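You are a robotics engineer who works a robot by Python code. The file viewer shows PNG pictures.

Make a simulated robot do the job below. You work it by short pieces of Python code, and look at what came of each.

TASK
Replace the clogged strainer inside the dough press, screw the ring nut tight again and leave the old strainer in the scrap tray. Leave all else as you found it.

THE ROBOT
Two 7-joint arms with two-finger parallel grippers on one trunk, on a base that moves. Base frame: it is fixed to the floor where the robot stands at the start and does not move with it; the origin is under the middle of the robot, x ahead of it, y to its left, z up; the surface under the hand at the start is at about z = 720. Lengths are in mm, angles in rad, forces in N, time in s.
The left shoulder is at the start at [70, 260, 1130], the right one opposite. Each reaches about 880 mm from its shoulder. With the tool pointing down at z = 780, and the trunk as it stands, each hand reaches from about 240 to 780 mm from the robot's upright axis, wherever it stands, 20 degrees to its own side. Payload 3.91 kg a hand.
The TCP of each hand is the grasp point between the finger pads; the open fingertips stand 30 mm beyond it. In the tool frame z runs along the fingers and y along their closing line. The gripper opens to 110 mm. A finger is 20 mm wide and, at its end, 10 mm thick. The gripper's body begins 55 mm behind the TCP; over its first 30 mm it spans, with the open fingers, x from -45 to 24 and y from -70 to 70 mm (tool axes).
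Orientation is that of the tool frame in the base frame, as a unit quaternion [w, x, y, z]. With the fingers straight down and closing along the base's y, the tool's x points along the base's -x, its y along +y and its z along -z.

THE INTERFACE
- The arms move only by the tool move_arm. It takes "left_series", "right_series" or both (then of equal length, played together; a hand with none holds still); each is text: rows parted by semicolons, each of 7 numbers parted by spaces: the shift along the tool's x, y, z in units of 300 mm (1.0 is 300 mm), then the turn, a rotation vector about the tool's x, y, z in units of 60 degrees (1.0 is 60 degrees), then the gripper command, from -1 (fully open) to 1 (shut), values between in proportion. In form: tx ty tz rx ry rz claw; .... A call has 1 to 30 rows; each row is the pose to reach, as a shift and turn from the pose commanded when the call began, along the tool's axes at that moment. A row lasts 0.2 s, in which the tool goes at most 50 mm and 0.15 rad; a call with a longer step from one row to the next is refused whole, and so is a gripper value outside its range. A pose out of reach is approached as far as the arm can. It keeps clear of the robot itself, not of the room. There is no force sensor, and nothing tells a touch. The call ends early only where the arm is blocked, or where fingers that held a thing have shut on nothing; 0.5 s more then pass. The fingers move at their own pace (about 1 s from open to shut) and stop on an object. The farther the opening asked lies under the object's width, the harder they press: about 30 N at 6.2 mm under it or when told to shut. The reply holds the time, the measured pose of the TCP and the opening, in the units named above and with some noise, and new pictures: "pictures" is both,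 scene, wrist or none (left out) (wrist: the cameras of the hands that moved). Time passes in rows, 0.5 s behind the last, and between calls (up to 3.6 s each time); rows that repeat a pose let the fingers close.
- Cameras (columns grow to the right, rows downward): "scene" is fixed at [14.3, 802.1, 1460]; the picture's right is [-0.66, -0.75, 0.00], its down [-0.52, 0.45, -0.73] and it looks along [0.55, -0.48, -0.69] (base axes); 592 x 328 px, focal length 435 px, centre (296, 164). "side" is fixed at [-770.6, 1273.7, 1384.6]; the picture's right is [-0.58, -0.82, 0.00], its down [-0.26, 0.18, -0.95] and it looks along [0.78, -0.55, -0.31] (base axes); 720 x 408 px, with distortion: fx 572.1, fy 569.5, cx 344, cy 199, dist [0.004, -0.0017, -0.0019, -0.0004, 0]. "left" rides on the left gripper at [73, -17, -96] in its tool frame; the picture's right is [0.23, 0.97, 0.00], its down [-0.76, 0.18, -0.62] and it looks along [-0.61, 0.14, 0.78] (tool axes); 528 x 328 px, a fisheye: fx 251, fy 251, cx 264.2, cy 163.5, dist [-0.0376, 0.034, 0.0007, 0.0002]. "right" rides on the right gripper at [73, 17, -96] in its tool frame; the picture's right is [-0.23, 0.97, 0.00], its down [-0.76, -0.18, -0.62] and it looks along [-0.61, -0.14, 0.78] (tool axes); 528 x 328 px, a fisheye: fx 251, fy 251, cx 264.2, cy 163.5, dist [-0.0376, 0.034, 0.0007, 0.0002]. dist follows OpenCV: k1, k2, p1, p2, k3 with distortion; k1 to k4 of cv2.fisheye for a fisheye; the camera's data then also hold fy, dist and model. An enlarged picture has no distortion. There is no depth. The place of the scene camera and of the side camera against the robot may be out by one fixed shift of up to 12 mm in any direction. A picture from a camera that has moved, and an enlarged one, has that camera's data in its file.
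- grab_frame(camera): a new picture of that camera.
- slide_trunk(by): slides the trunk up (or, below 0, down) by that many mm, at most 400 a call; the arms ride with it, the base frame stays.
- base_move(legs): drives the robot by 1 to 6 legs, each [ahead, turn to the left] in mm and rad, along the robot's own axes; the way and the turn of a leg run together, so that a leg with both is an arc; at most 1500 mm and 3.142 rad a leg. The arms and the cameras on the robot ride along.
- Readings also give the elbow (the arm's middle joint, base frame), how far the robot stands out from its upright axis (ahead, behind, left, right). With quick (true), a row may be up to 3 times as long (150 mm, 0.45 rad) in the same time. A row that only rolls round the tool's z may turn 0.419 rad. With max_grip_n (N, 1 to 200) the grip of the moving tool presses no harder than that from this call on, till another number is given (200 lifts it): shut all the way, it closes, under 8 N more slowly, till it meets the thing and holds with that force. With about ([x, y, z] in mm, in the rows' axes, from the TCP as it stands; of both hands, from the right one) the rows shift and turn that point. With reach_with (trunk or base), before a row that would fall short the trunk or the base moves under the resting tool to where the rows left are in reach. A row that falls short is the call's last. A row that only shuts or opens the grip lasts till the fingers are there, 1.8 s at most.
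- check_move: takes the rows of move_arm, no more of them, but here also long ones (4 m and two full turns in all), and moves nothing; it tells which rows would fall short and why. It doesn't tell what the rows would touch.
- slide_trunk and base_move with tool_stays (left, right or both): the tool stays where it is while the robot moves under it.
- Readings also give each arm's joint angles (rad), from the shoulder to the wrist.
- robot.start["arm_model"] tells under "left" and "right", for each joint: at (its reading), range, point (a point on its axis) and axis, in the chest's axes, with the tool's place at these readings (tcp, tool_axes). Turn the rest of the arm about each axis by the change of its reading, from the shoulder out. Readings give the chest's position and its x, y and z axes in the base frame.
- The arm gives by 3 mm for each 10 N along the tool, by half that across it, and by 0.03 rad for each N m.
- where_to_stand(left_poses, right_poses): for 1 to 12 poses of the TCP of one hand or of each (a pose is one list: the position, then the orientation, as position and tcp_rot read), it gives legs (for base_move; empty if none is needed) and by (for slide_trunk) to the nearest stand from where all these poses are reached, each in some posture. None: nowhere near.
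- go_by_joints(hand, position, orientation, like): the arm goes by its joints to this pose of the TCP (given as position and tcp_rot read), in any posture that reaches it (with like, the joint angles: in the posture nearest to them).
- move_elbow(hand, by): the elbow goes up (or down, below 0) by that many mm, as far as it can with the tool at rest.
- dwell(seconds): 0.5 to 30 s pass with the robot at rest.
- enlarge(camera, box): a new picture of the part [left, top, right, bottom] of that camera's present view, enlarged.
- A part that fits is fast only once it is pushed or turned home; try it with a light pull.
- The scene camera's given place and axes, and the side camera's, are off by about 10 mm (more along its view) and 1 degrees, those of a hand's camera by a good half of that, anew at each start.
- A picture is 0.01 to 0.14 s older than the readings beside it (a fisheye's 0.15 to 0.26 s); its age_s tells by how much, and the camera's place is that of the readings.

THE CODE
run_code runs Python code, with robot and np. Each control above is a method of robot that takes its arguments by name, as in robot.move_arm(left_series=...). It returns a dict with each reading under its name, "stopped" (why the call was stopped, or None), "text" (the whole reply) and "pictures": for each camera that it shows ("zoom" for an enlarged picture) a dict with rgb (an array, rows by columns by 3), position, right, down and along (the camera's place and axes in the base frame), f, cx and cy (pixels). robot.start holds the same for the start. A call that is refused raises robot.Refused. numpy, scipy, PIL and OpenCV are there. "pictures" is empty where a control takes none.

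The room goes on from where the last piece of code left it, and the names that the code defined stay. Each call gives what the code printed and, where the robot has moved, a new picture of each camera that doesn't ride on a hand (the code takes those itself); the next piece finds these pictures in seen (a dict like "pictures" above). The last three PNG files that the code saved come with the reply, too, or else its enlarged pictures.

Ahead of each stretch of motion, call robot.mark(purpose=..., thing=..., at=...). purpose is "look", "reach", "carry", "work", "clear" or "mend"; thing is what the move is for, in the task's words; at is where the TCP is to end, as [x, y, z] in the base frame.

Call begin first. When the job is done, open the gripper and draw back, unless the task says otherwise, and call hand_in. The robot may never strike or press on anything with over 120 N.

Request:
begin()

```text
The code runs in /workdir/runs/start0.
time: 0.0
left_position: [433.2, 374.1, 1035.2]
left_tcp_rot: [-0.001, 0.0, 1.0, 0.001]
left_opening: 109.9
left_joint angles: [-0.463, 2.452, 0.466, 2.11, -0.977, 0.546, 2.698]
left_elbow: [229.8, 488.2, 1388.3]
right_position: [456.1, 38.4, 1050.3]
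right_tcp_rot: [0.0, 0.0, 1.0, 0.0]
right_opening: 110.0
right_joint angles: [2.211, -0.087, -1.815, 1.609, -1.236, 0.625, -2.988]
right_elbow: [373.2, -196.8, 1350.3]
trunk travel left (down, up): [-640.0, 300.0]
robot x, y, heading: [0.0, 1.1, -0.001]
stands out: [503.0, 284.0, 571.0, 323.0]
chest position: [0.5, 0.5, 1129.6]
chest axes: [[1.0, 0.0, -0.0002], [0.0, 1.0, -0.0002], [0.0002, 0.0002, 1.0]]
at 0 s; pictures: scene, side
```

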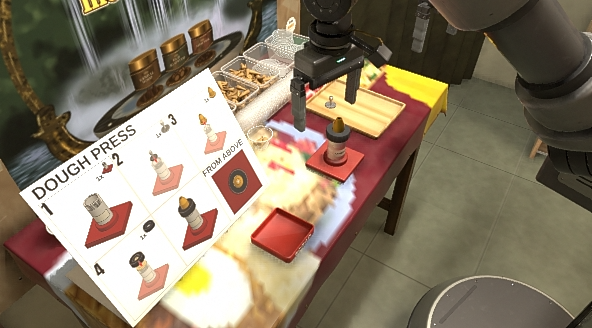

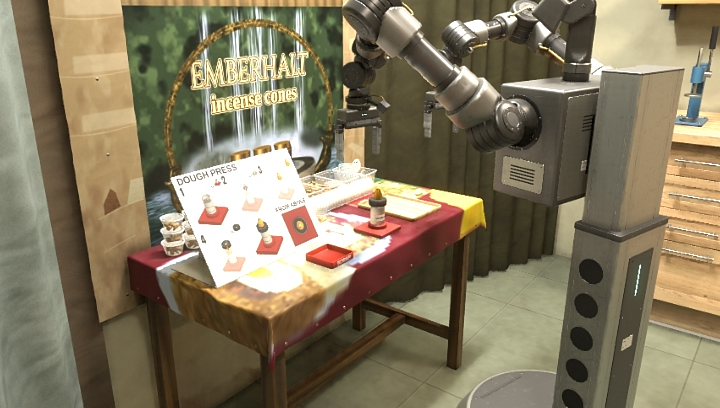

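```python
from PIL import Image
import cv2
print(robot.start.keys())
print(robot.start["arm_model"])
def save(p,name):
    Image.fromarray(p['rgb']).save(name)
z=robot.enlarge(camera="scene",box=[10,60,280,328]); save(z['pictures']['zoom'],'a.png'); print(z['text']); print(z['pictures']['zoom']['rgb'].shape)
z=robot.enlarge(camera="scene",box=[290,95,390,195]); save(z['pictures']['zoom'],'b.png'); 
z=robot.enlarge(camera="scene",box=[300,65,420,150]); save(z['pictures']['zoom'],'c.png'); 
print({k:v for k,v in z['pictures']['zoom'].items() if k!='rgb'})
```

```text
dict_keys(['stopped', 'text', 'time', 'left_position', 'left_tcp_rot', 'left_opening', 'left_joint angles', 'left_elbow', 'right_position', 'right_tcp_rot', 'right_opening', 'right_joint angles', 'right_elbow', 'trunk travel left (down, up)', 'robot x, y, heading', 'stands out', 'chest position', 'chest axes', 'pictures', 'arm_model'])
{'left': {'at': [-0.46216, 2.45271, 0.46653, 2.1108, -0.97808, 0.54611, 2.69793], 'range': [[-1.15192, 2.96706], [-0.40143, 2.56563], [-2.56563, 2.56563], [0.03491, 2.51327], [-1.46608, 1.46608], [-2.00713, 2.00713], [-3.00197, 3.00197]], 'point': [[69.8, 187.6, 0.1], [69.8, 259.9, 0.1], [108.9, 332.1, 78.6], [228.8, 489.7, 257.2], [396.2, 356.1, 162.6], [432.5, 373.4, 96.3], [432.6, 373.4, 41.3]], 'axis': [[0.0, -1.0, -0.0002], [0.8952, 0.0001, -0.4458], [-0.3441, -0.6356, -0.6911], [0.1495, 0.6896, -0.7086], [-0.7717, -0.3666, -0.5196], [-0.4292, 0.9032, 0.0], [-0.0002, -0.0002, 1.0]], 'slides': [False, False, False, False, False, False, False], 'tcp': [432.6, 373.4, -93.7], 'tool_axes': [[-1.0, 0.0, -0.0002], [0.0, 1.0, 0.0002], [0.0002, 0.0002, -1.0]]}, 'right': {'at': [2.21063, -0.08727, -1.81549, 1.60867, -1.23517, 0.62483, -2.9887], 'range': [[-1.15192, 2.96706], [-0.40143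, 2.56563], [-2.56563, 2.56563], [0.03491, 2.51327], [-1.46608, 1.46608], [-2.00713, 2.00713], [-3.00197, 3.00197]], 'point': [[69.8, -188.0, 0.0], [69.8, -260.4, 0.0], [160.5, -250.5, 67.6], [374.6, -197.5, 217.6], [410.2, 29.8, 173.8], [455.1, 36.7, 110.9], [455.1, 36.7, 55.9]], 'axis': [[0.0, -1.0, -0.0002], [0.5972, 0.0002, -0.8021], [0.799, 0.0871, 0.5949], [-0.5964, 0.2413, 0.7656], [0.8014, 0.1236, 0.5853], [-0.1524, 0.9883, 0.0001], [0.0003, 0.0001, -1.0]], 'slides': [False, False, False, False, False, False, False], 'tcp': [455.1, 36.7, -79.1], 'tool_axes': [[-1.0, -0.0002, -0.0003], [-0.0002, 1.0, 0.0001], [0.0003, 0.0001, -1.0]]}}
1.22 times; it has an f, cx and cy of its own
(328, 592, 3)
{'position': array([  14.3,  802.1, 1460. ]), 'right': array([-0.6596, -0.7516,  0.    ]), 'down': array([-0.5159,  0.4527, -0.7272]), 'along': array([ 0.5466, -0.4797, -0.6864]), 'f': 1679.2, 'cx': 49.0, 'cy': 382.0, 'age_s': 0.022}
at 0 s; pictures: a.png, b.png, c.png
```

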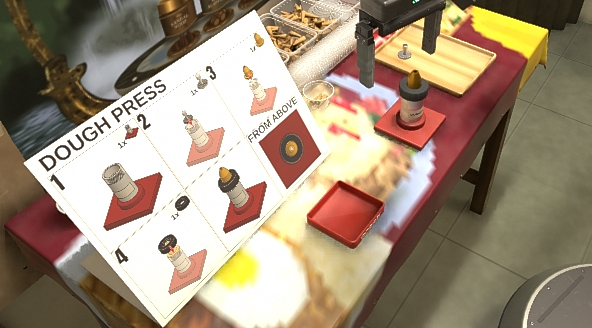

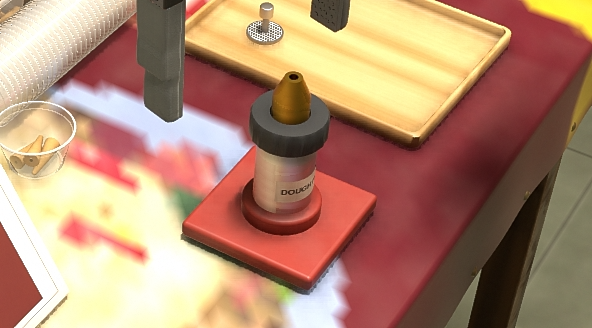

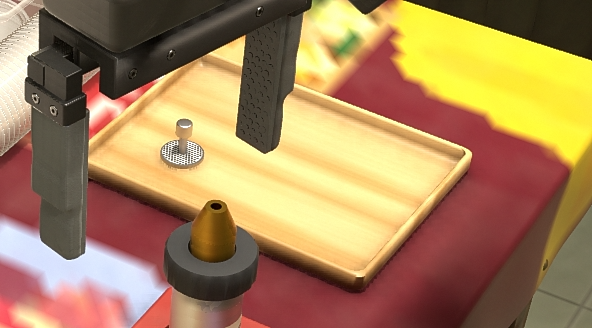

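```python
def zoom(cam,box,name=None,scale=1):
    z=robot.enlarge(camera=cam,box=box)['pictures']['zoom']
    if name:
        im=Image.fromarray(z['rgb'])
        if scale!=1: im=im.resize((int(im.width*scale),int(im.height*scale)),Image.LANCZOS)
        im.save(name)
    return z
zoom('scene',[60,145,200,255],'a.png',2)
zoom('scene',[140,80,260,205],'b.png',2)
zoom('scene',[100,180,240,305],'c.png',2)
```

```text
at 0 s; pictures: a.png, b.png, c.png
```

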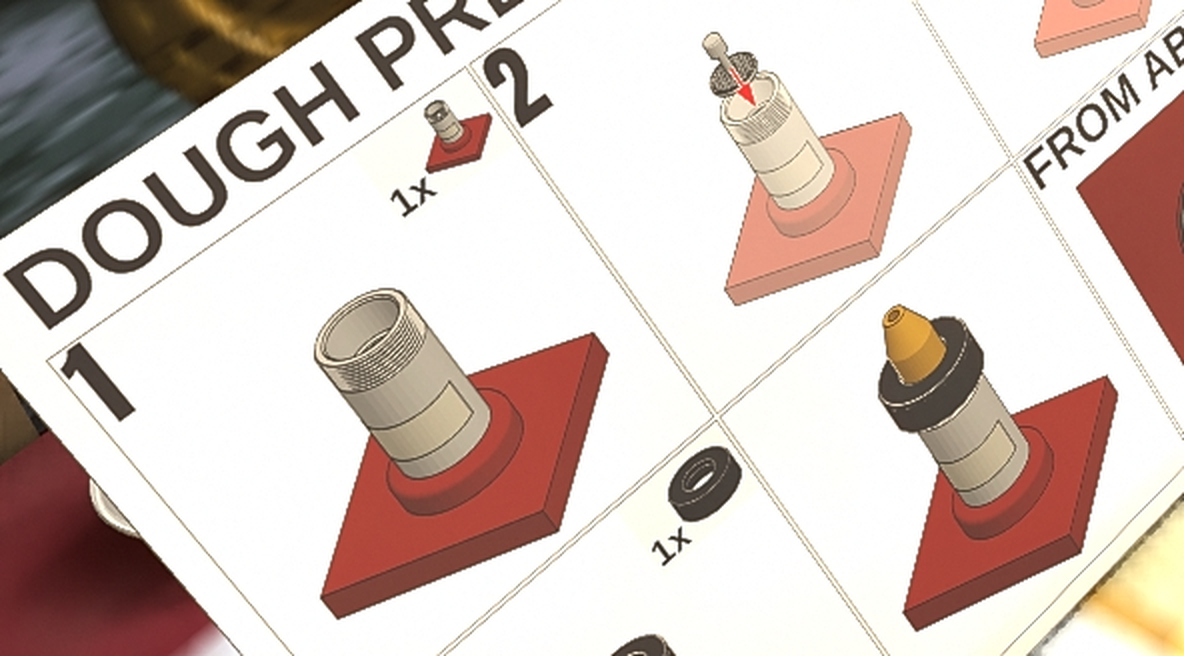

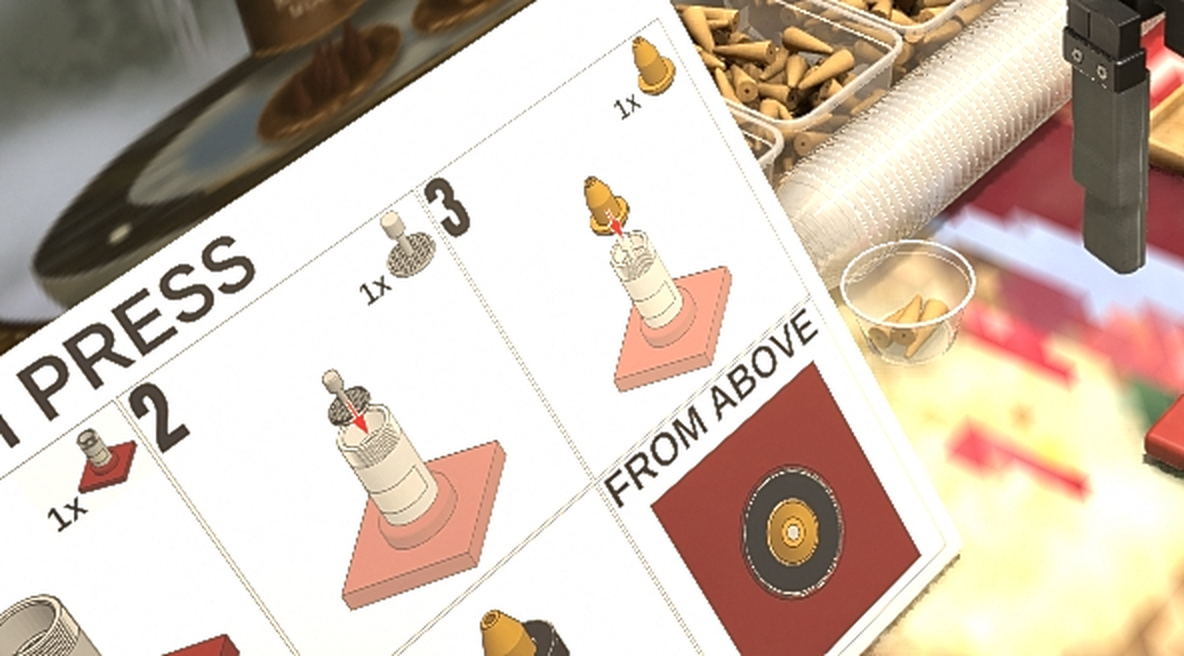

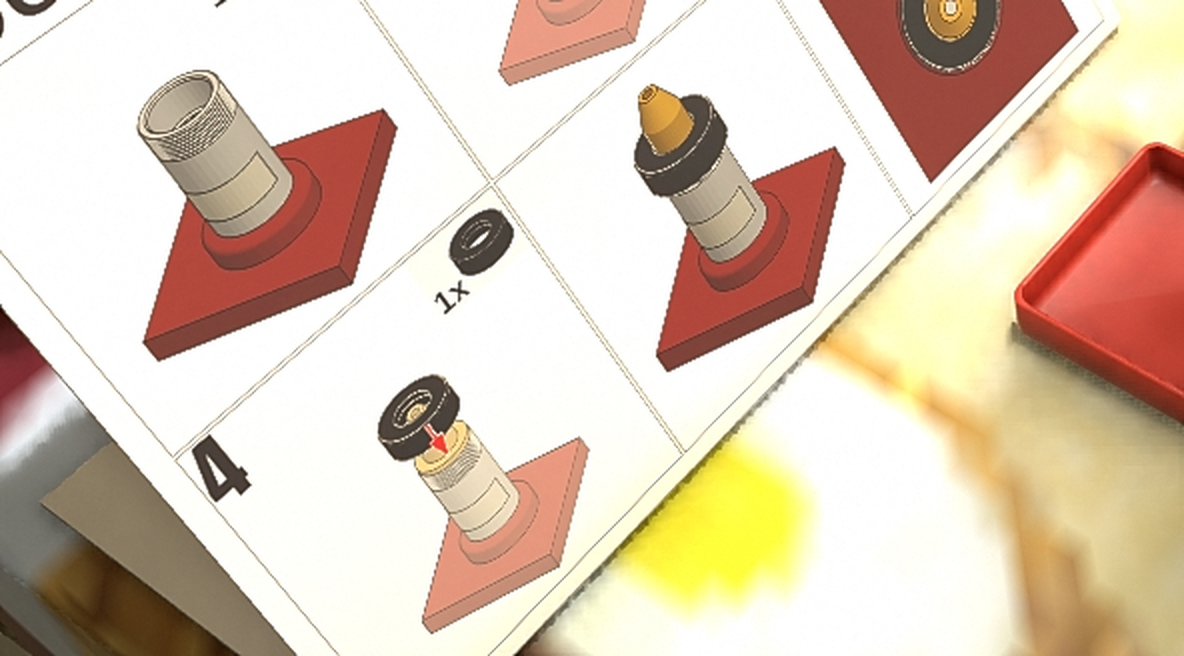

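```python
zoom('side',[300,175,450,275],'a.png',2)
gl=robot.grab_frame(camera='left')['pictures']['left']; gr=robot.grab_frame(camera='right')['pictures']['right']
def up(p,name,s=2):
    im=Image.fromarray(p['rgb']); im.resize((im.width*s,im.height*s),Image.LANCZOS).save(name)
up(gl,'b.png'); up(gr,'c.png')
for g in (gl,gr): print({k:v for k,v in g.items() if k!='rgb'})
```

```text
{'position': array([ 360.4,  356.8, 1132.1]), 'right': array([-0.2284,  0.9736,  0.    ]), 'down': array([0.7617, 0.1786, 0.6229]), 'along': array([ 0.6064,  0.1423, -0.7823]), 'f': 251.0, 'cx': 264.2, 'cy': 163.5, 'fy': 251.0, 'dist': array([-0.0376,  0.034 ,  0.0007,  0.0002]), 'model': 'fisheye', 'age_s': 0.179}
{'position': array([ 382.6,   55.5, 1146.7]), 'right': array([2.263e-01, 9.741e-01, 5.000e-04]), 'down': array([ 0.7622, -0.1775,  0.6225]), 'along': array([ 0.6065, -0.1405, -0.7825]), 'f': 251.0, 'cx': 264.2, 'cy': 163.5, 'fy': 251.0, 'dist': array([-0.0376,  0.034 ,  0.0007,  0.0002]), 'model': 'fisheye', 'age_s': 0.244}
at 0 s; pictures: a.png, b.png, c.png
```

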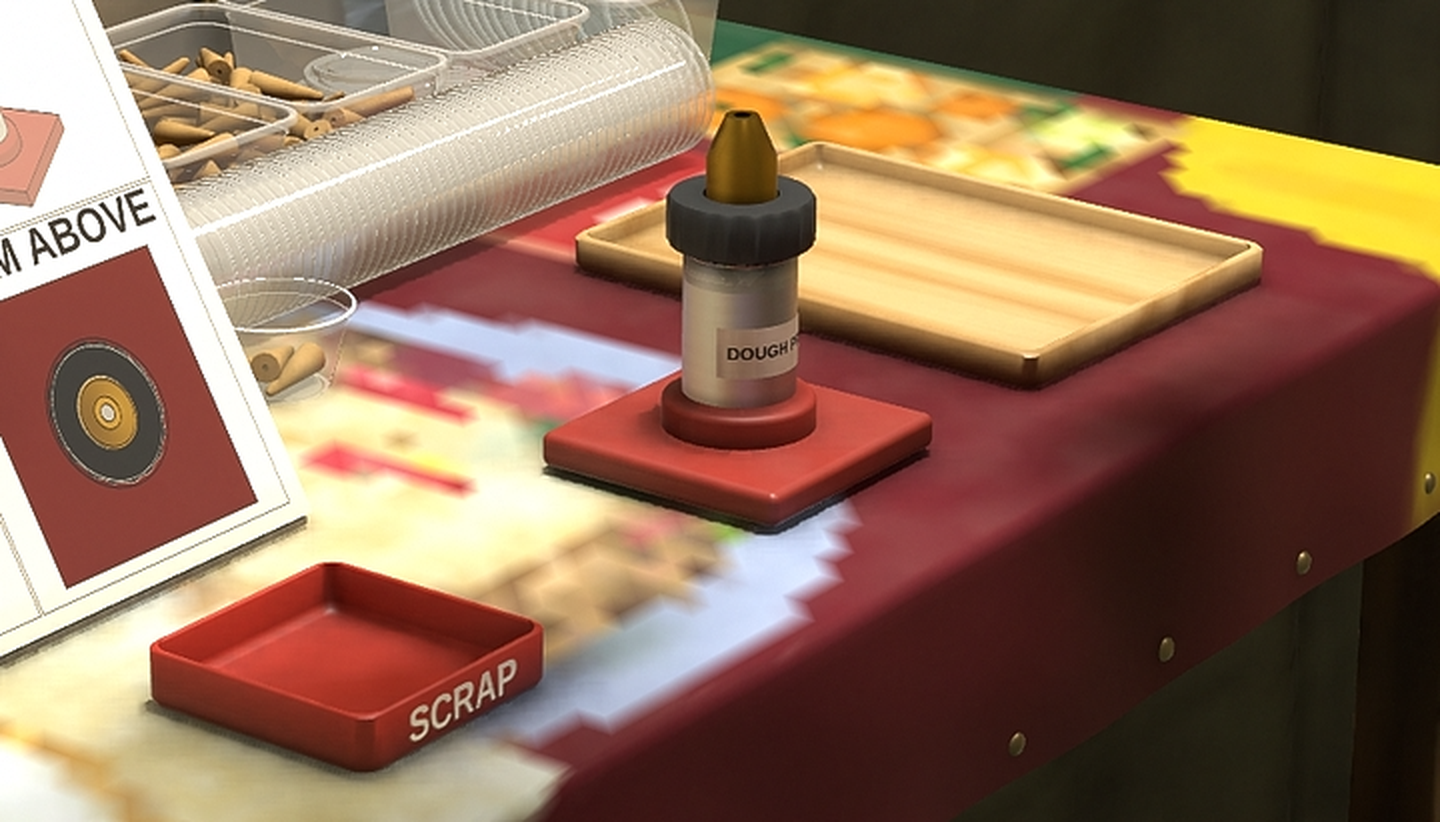

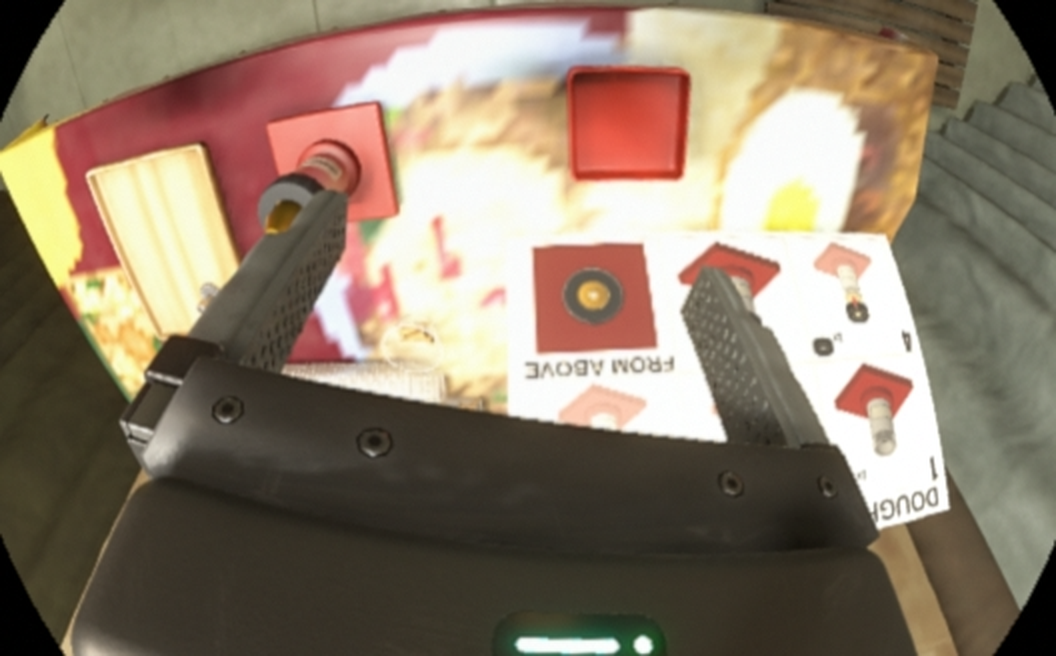

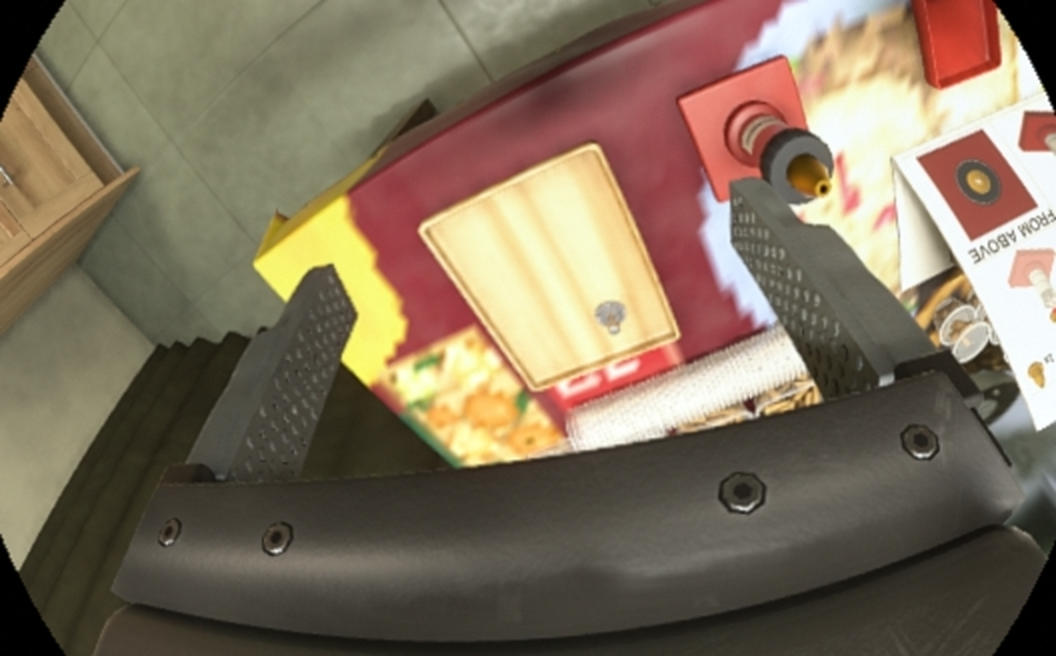

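```python
Z={}
Z['sc_press']=zoom('scene',[290,105,390,190],'a.png',2)
Z['si_press']=zoom('side',[345,180,410,245],'b.png',2)
Z['r_press']=zoom('right',[330,20,430,110],'c.png',2)
for k,g in Z.items(): print(k,g['rgb'].shape,{k:v for k,v in g.items() if k!='rgb'})
```

```text
sc_press (328, 592, 3) {'position': array([  14.3,  802.1, 1460. ]), 'right': array([-0.6596, -0.7516,  0.    ]), 'down': array([-0.5159,  0.4527, -0.7272]), 'along': array([ 0.5466, -0.4797, -0.6864]), 'f': 1679.2, 'cx': 126.2, 'cy': 227.7, 'age_s': 0.022}
si_press (411, 720, 3) {'position': array([-770.6, 1273.7, 1384.6]), 'right': array([-0.5755, -0.8178,  0.    ]), 'down': array([-0.2552,  0.1796, -0.9501]), 'along': array([ 0.777 , -0.5467, -0.3121]), 'f': 3599.6, 'cx': 148.9, 'cy': 120.2, 'age_s': 0.056}
r_press (528, 528, 3) {'position': array([ 382.6,   55.5, 1146.7]), 'right': array([2.263e-01, 9.741e-01, 5.000e-04]), 'down': array([ 0.7622, -0.1775,  0.6225]), 'along': array([ 0.6065, -0.1405, -0.7825]), 'f': 821.4, 'cx': -225.0, 'cy': 681.1, 'age_s': 0.244}
at 0 s; pictures: a.png, b.png, c.png
```

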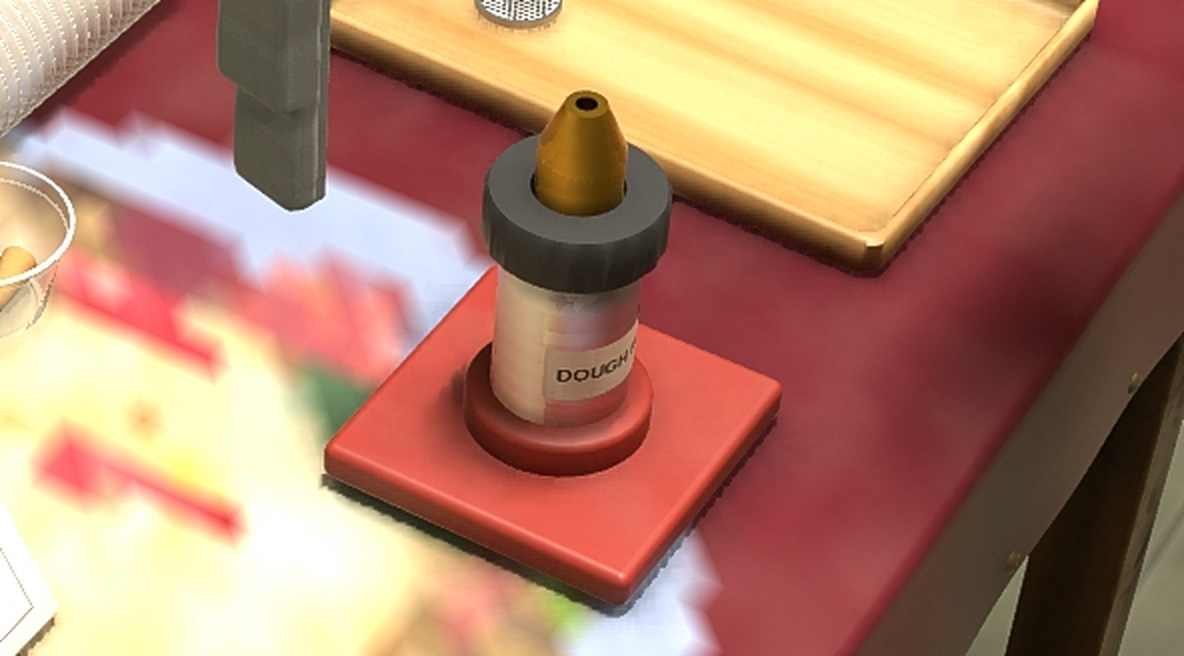

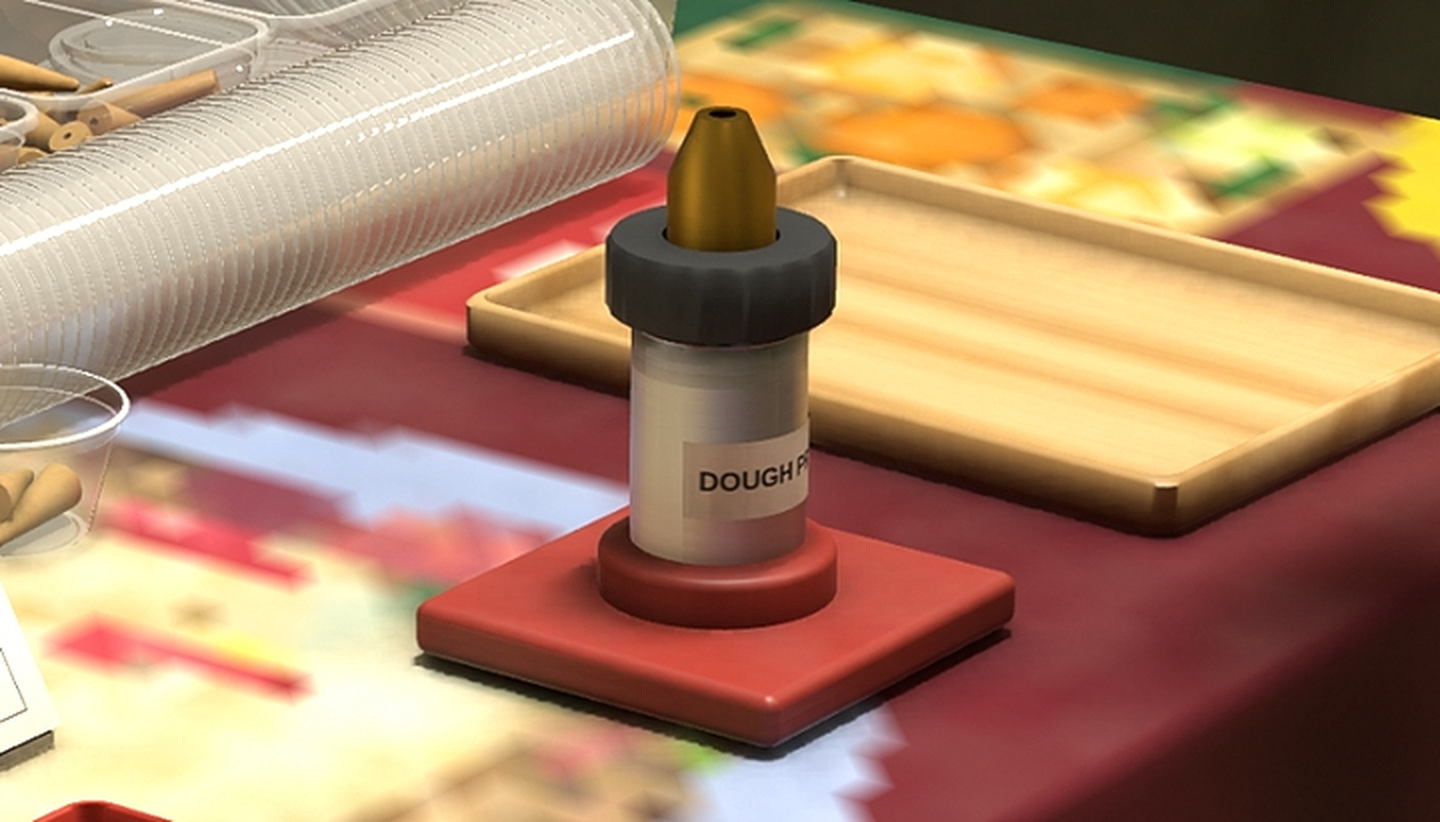

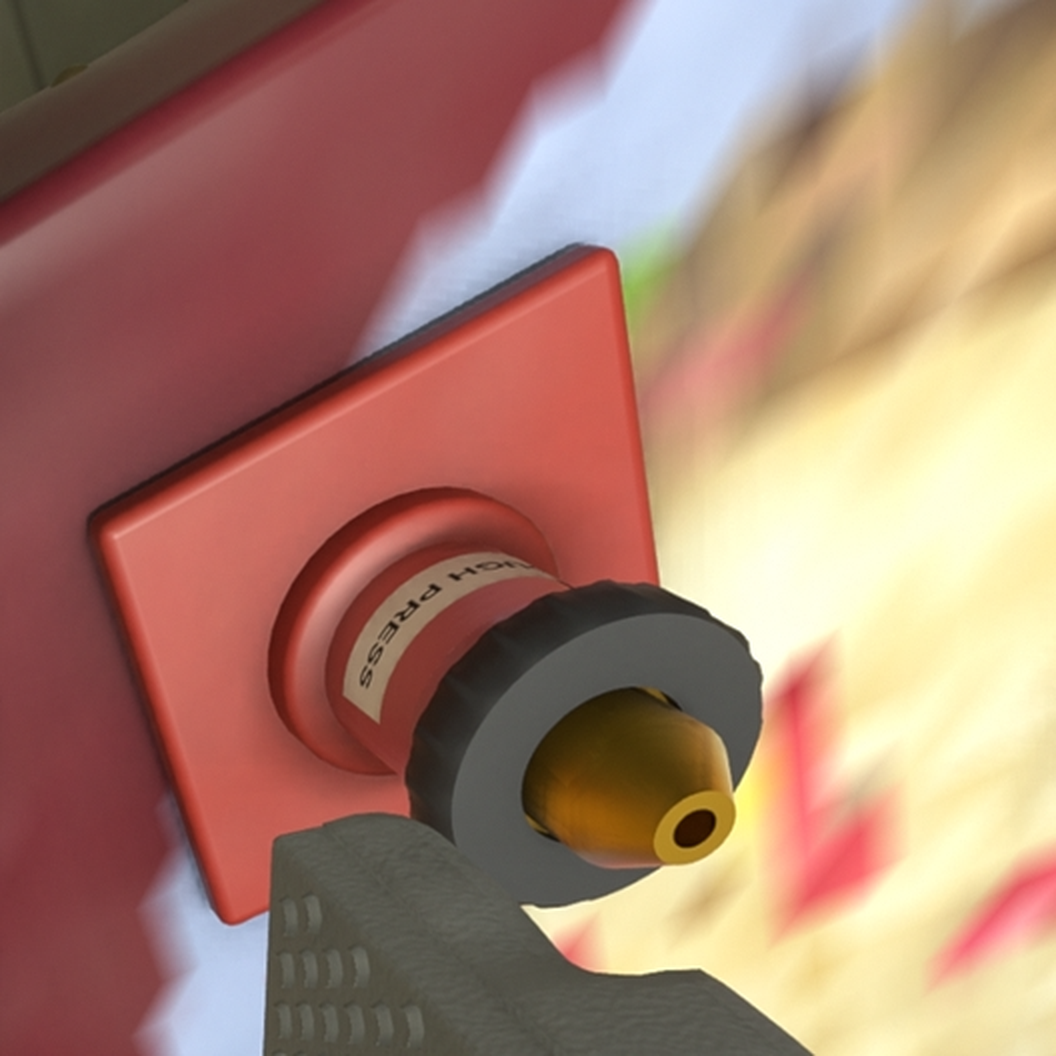

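```python
def ray(p,u,v):
    x=(u-p['cx'])/p['f']; y=(v-p['cy'])/p.get('fy',p['f'])
    if p.get('model')=='fisheye':
        xy=cv2.fisheye.undistortPoints(np.array([[[u,v]]],float),np.array([[p['f'],0,p['cx']],[0,p['fy'],p['cy']],[0,0,1]]),np.array(p['dist'],float))[0,0]; x,y=xy
    d=p['right']*x+p['down']*y+p['along']
    return np.array(p['position'],float),d/np.linalg.norm(d)
def proj(p,P):
    d=np.array(P,float)-p['position']
    x,y,z=d@p['right'],d@p['down'],d@p['along']
    return np.stack([p['cx']+p['f']*x/z,p['cy']+p.get('fy',p['f'])*y/z],-1)
def tri(rays):
    A=np.zeros((3,3));b=np.zeros(3)
    for o,d in rays:
        M=np.eye(3)-np.outer(d,d);A+=M;b+=M@o
    P=np.linalg.solve(A,b)
    return P,[round(float(np.linalg.norm(np.cross(P-o,d))),1) for o,d in rays]
def atz(r,z):
    o,d=r; return o+d*(z-o[2])/d[2]
np.set_printoptions(precision=2,suppress=True)
R=lambda k,u,v,s=2: ray(Z[k],u/s,v/s)
print('tip',tri([R('sc_press',586,104),R('si_press',723,114),R('r_press',695,828)]))
print('near corner',tri([R('sc_press',622,580),R('si_press',769,701),R('r_press',603,258)]))
print('corner -x -y',tri([R('sc_press',776,385),R('si_press',1010,577),R('r_press',114,537)]))
Z['l_press']=zoom('left',[115,40,215,130],'a.png',2)
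Z['r_str']=zoom('right',[275,130,335,185],'b.png',2)
Z['sc_str']=zoom('scene',[305,85,365,120],'c.png',2)
for k in ['l_press','r_str','sc_str']: print(Z[k]['rgb'].shape,Z[k]['f'])
```

```text
tip (array([531.02, 225.38, 869.5 ]), [4.1, 5.3, 2.9])
near corner (array([466.99, 259.7 , 745.58]), [3.5, 4.9, 4.8])
corner -x -y (array([495.98, 160.78, 746.36]), [2.6, 4.1, 3.5])
(528, 528, 3) 940.5
(528, 528, 3) 1969.7
(328, 592, 3) 4078.0
at 0 s; pictures: a.png, b.png, c.png
```

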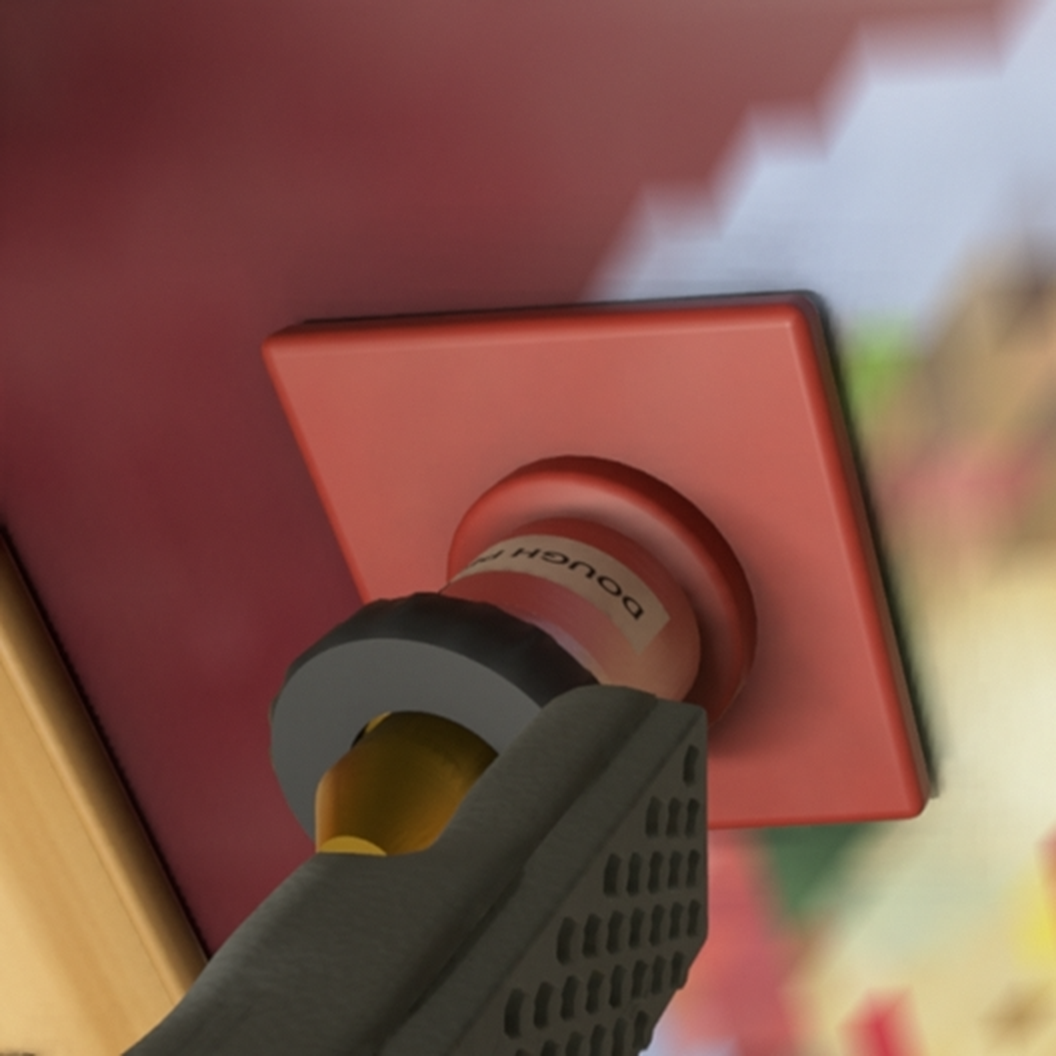

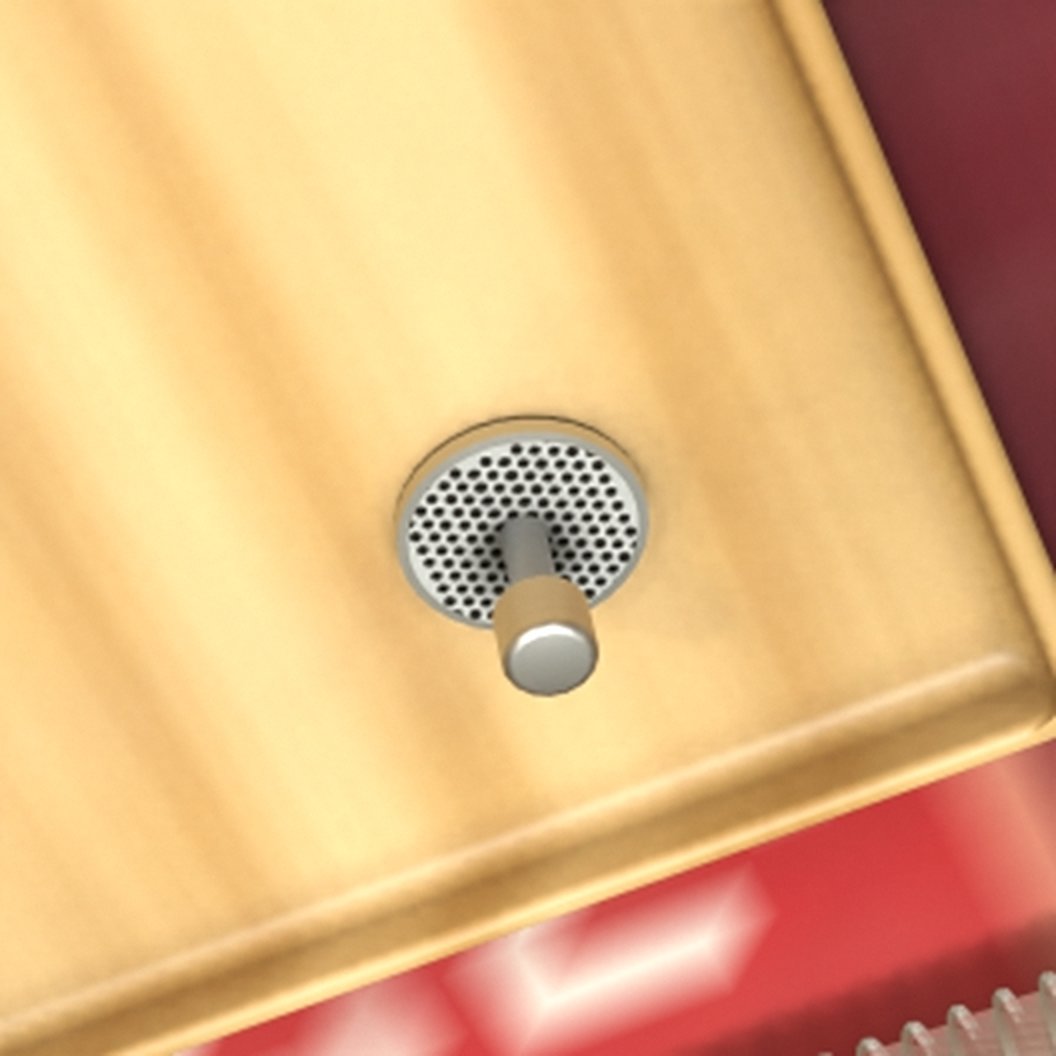

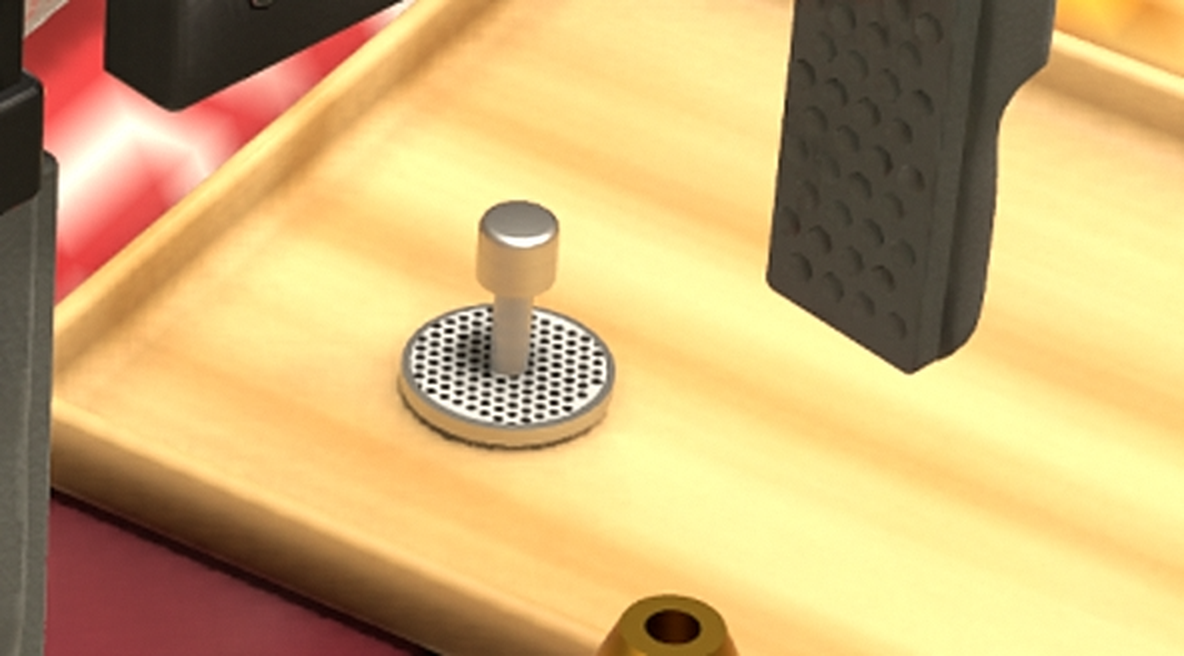

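```python
from scipy.spatial.transform import Rotation as Rot
from PIL import ImageDraw
def qR(q): return Rot.from_quat([q[1],q[2],q[3],q[0]]).as_matrix()
def Rq(Rm):
    q=Rot.from_matrix(Rm).as_quat(); return [float(q[3]),float(q[0]),float(q[1]),float(q[2])]
S=robot.start
def show(p,name,pts=[],lines=[],s=2):
    im=Image.fromarray(p['rgb']); im=im.resize((int(im.width*s),int(im.height*s)),Image.LANCZOS); d=ImageDraw.Draw(im)
    for P in pts:
        u,v=proj(p,P)*s; d.ellipse([u-3,v-3,u+3,v+3],outline=(0,255,0))
    for L in lines:
        uv=proj(p,np.array(L))*s; d.line([tuple(a) for a in uv],fill=(0,255,255))
    im.save(name)
def finger_lines(pos,Rm,op):
    Ls=[]
    for sg in (-1,1):
        y=sg*op/2
        Ls.append([np.array(pos)+Rm@np.array(a) for a in [(10,y,-30),(10,y,30),(-10,y,30),(-10,y,-30)]])
    return Ls
FL=finger_lines(S['left_position'],qR(S['left_tcp_rot']),110); FR=finger_lines(S['right_position'],qR(S['right_tcp_rot']),110)
Z['l_f']=zoom('left',[100,60,440,270]); show(Z['l_f'],'a.png',lines=FL)
Z['r_f']=zoom('right',[90,60,430,270]); show(Z['r_f'],'b.png',lines=FR)
Z['sc_f']=zoom('scene',[270,60,380,140]); show(Z['sc_f'],'c.png',lines=FL)
r=robot.enlarge(camera='left',box=[100,60,440,270]); print(r.keys(), r['text'])
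r=robot.grab_frame(camera='left'); print(r.keys(), r['text'])
```

```text
dict_keys(['stopped', 'text', '1.19 times; it has an f, cx and cy of its own', 'pictures']) 1.19 times; it has an f, cx and cy of its own
dict_keys(['stopped', 'text', 'taken', 'pictures']) taken
at 0 s; pictures: a.png, b.png, c.png
```

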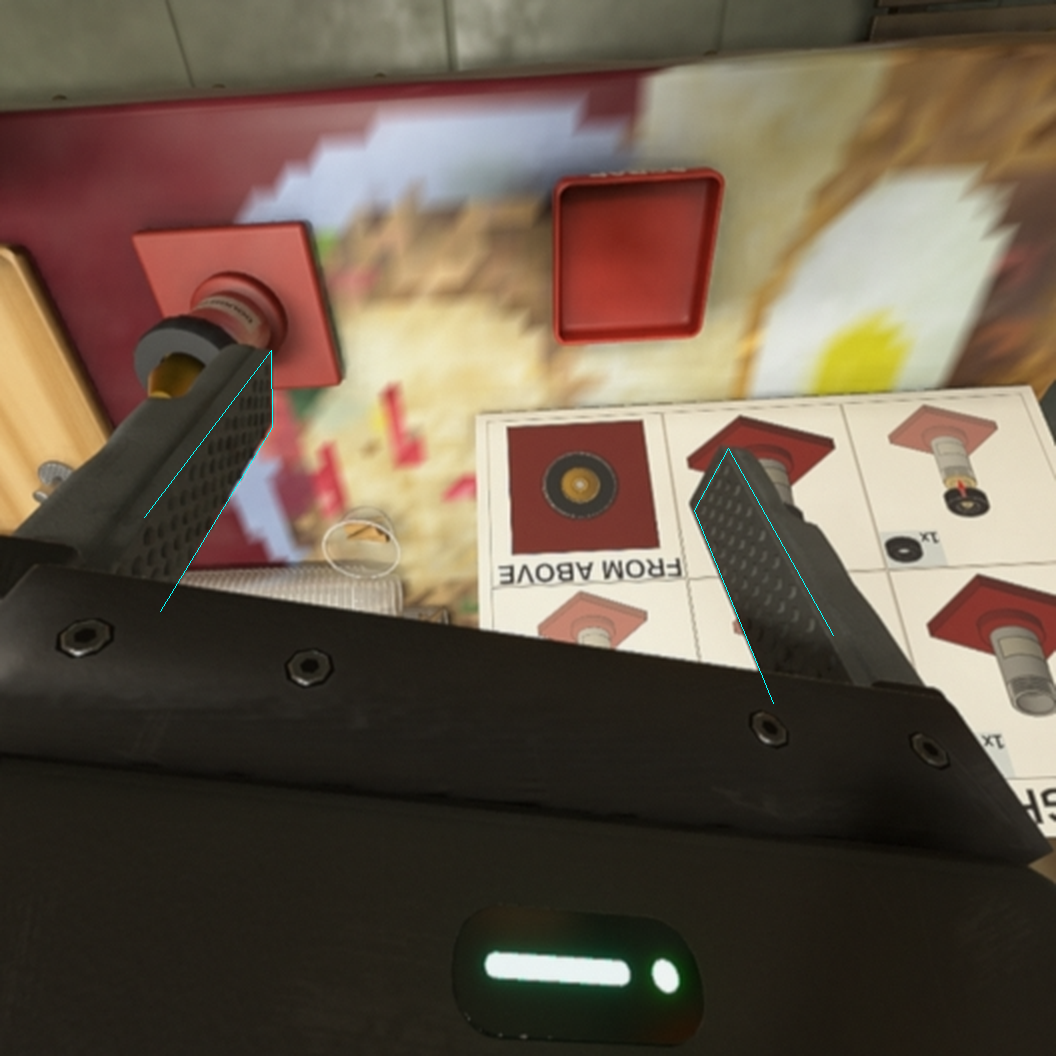

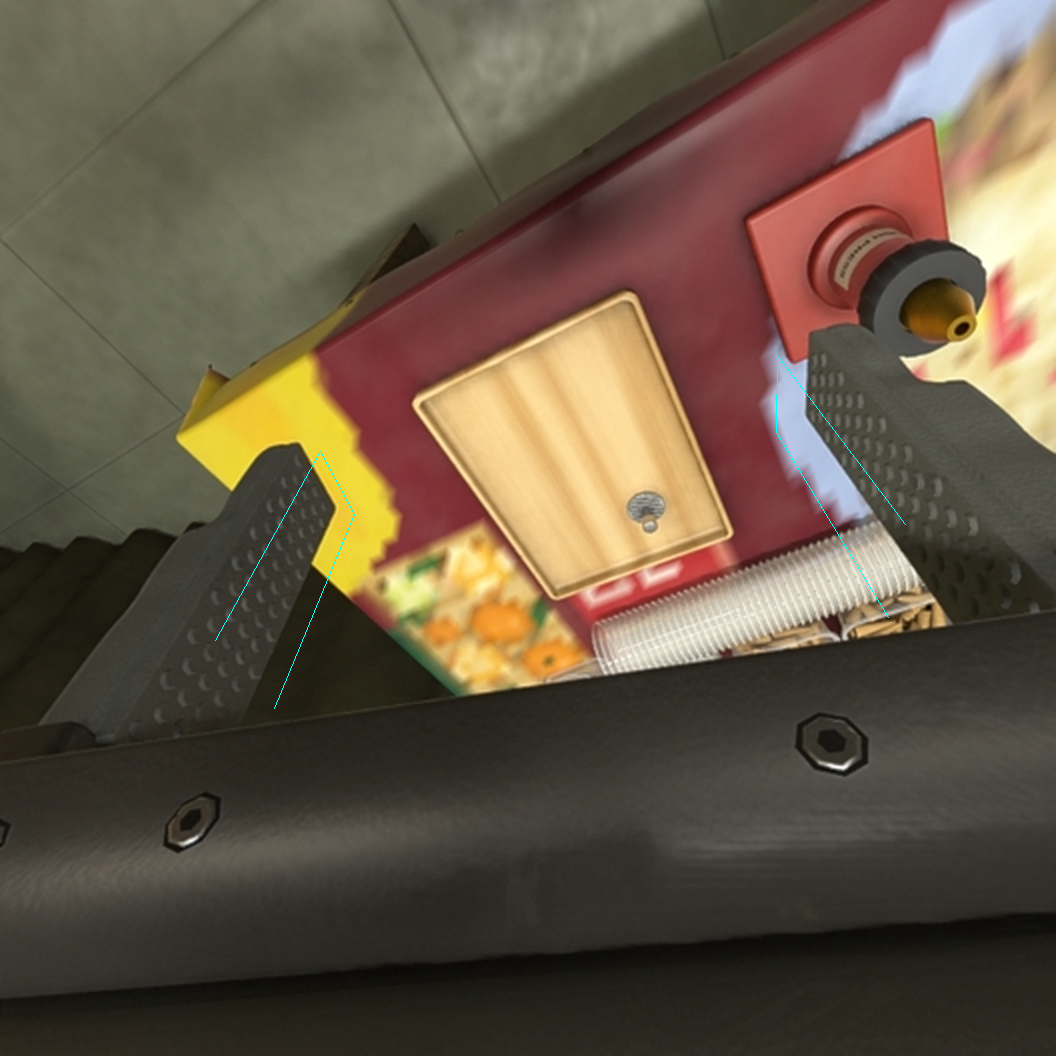

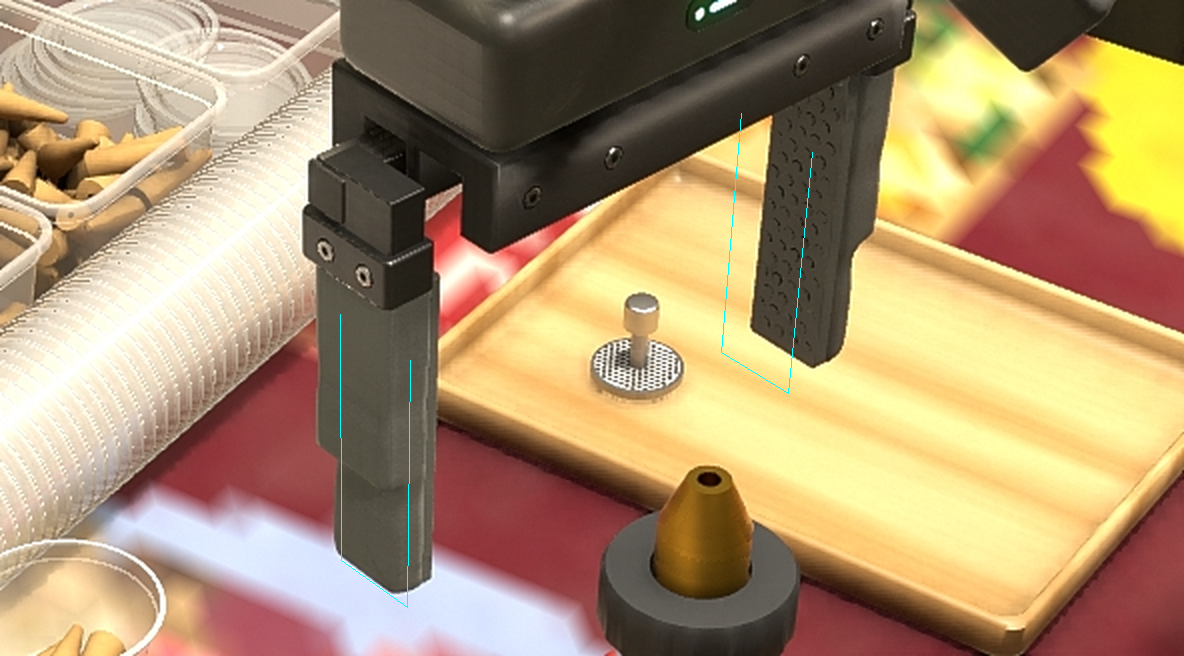

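```python
def tile(keys,name,s=1,cols=2):
    ims=[Image.fromarray(Z[k]['rgb']) for k in keys]
    ims=[i.resize((int(i.width*s),int(i.height*s)),Image.LANCZOS) for i in ims]
    w=max(i.width for i in ims);h=max(i.height for i in ims)
    rows=(len(ims)+cols-1)//cols
    T=Image.new('RGB',(w*cols,h*rows))
    for n,i in enumerate(ims): T.paste(i,((n%cols)*w,(n//cols)*h))
    T.save(name); print(name,keys,(w,h))
Z['l_f1']=zoom('left',[145,80,205,135]);Z['l_f2']=zoom('left',[320,118,380,173])
Z['r_f1']=zoom('right',[142,118,202,173]);Z['r_f2']=zoom('right',[336,78,396,133])
tile(['l_f1','l_f2','r_f1','r_f2'],'a.png')
Z['si_f']=zoom('side',[325,95,465,175]); show(Z['si_f'],'b.png',lines=FL+FR)
Z['l_po']=zoom('left',[255,110,340,190]);Z['r_po']=zoom('right',[450,55,525,125]);Z['sc_po']=zoom('scene',[205,145,270,220]);Z['si_po']=zoom('side',[275,200,325,252])
tile(['l_po','r_po','sc_po','si_po'],'c.png')
```

```text
a.png ['l_f1', 'l_f2', 'r_f1', 'r_f2'] (528, 528)
c.png ['l_po', 'r_po', 'sc_po', 'si_po'] (720, 528)
at 0 s; pictures: a.png, b.png, c.png
```

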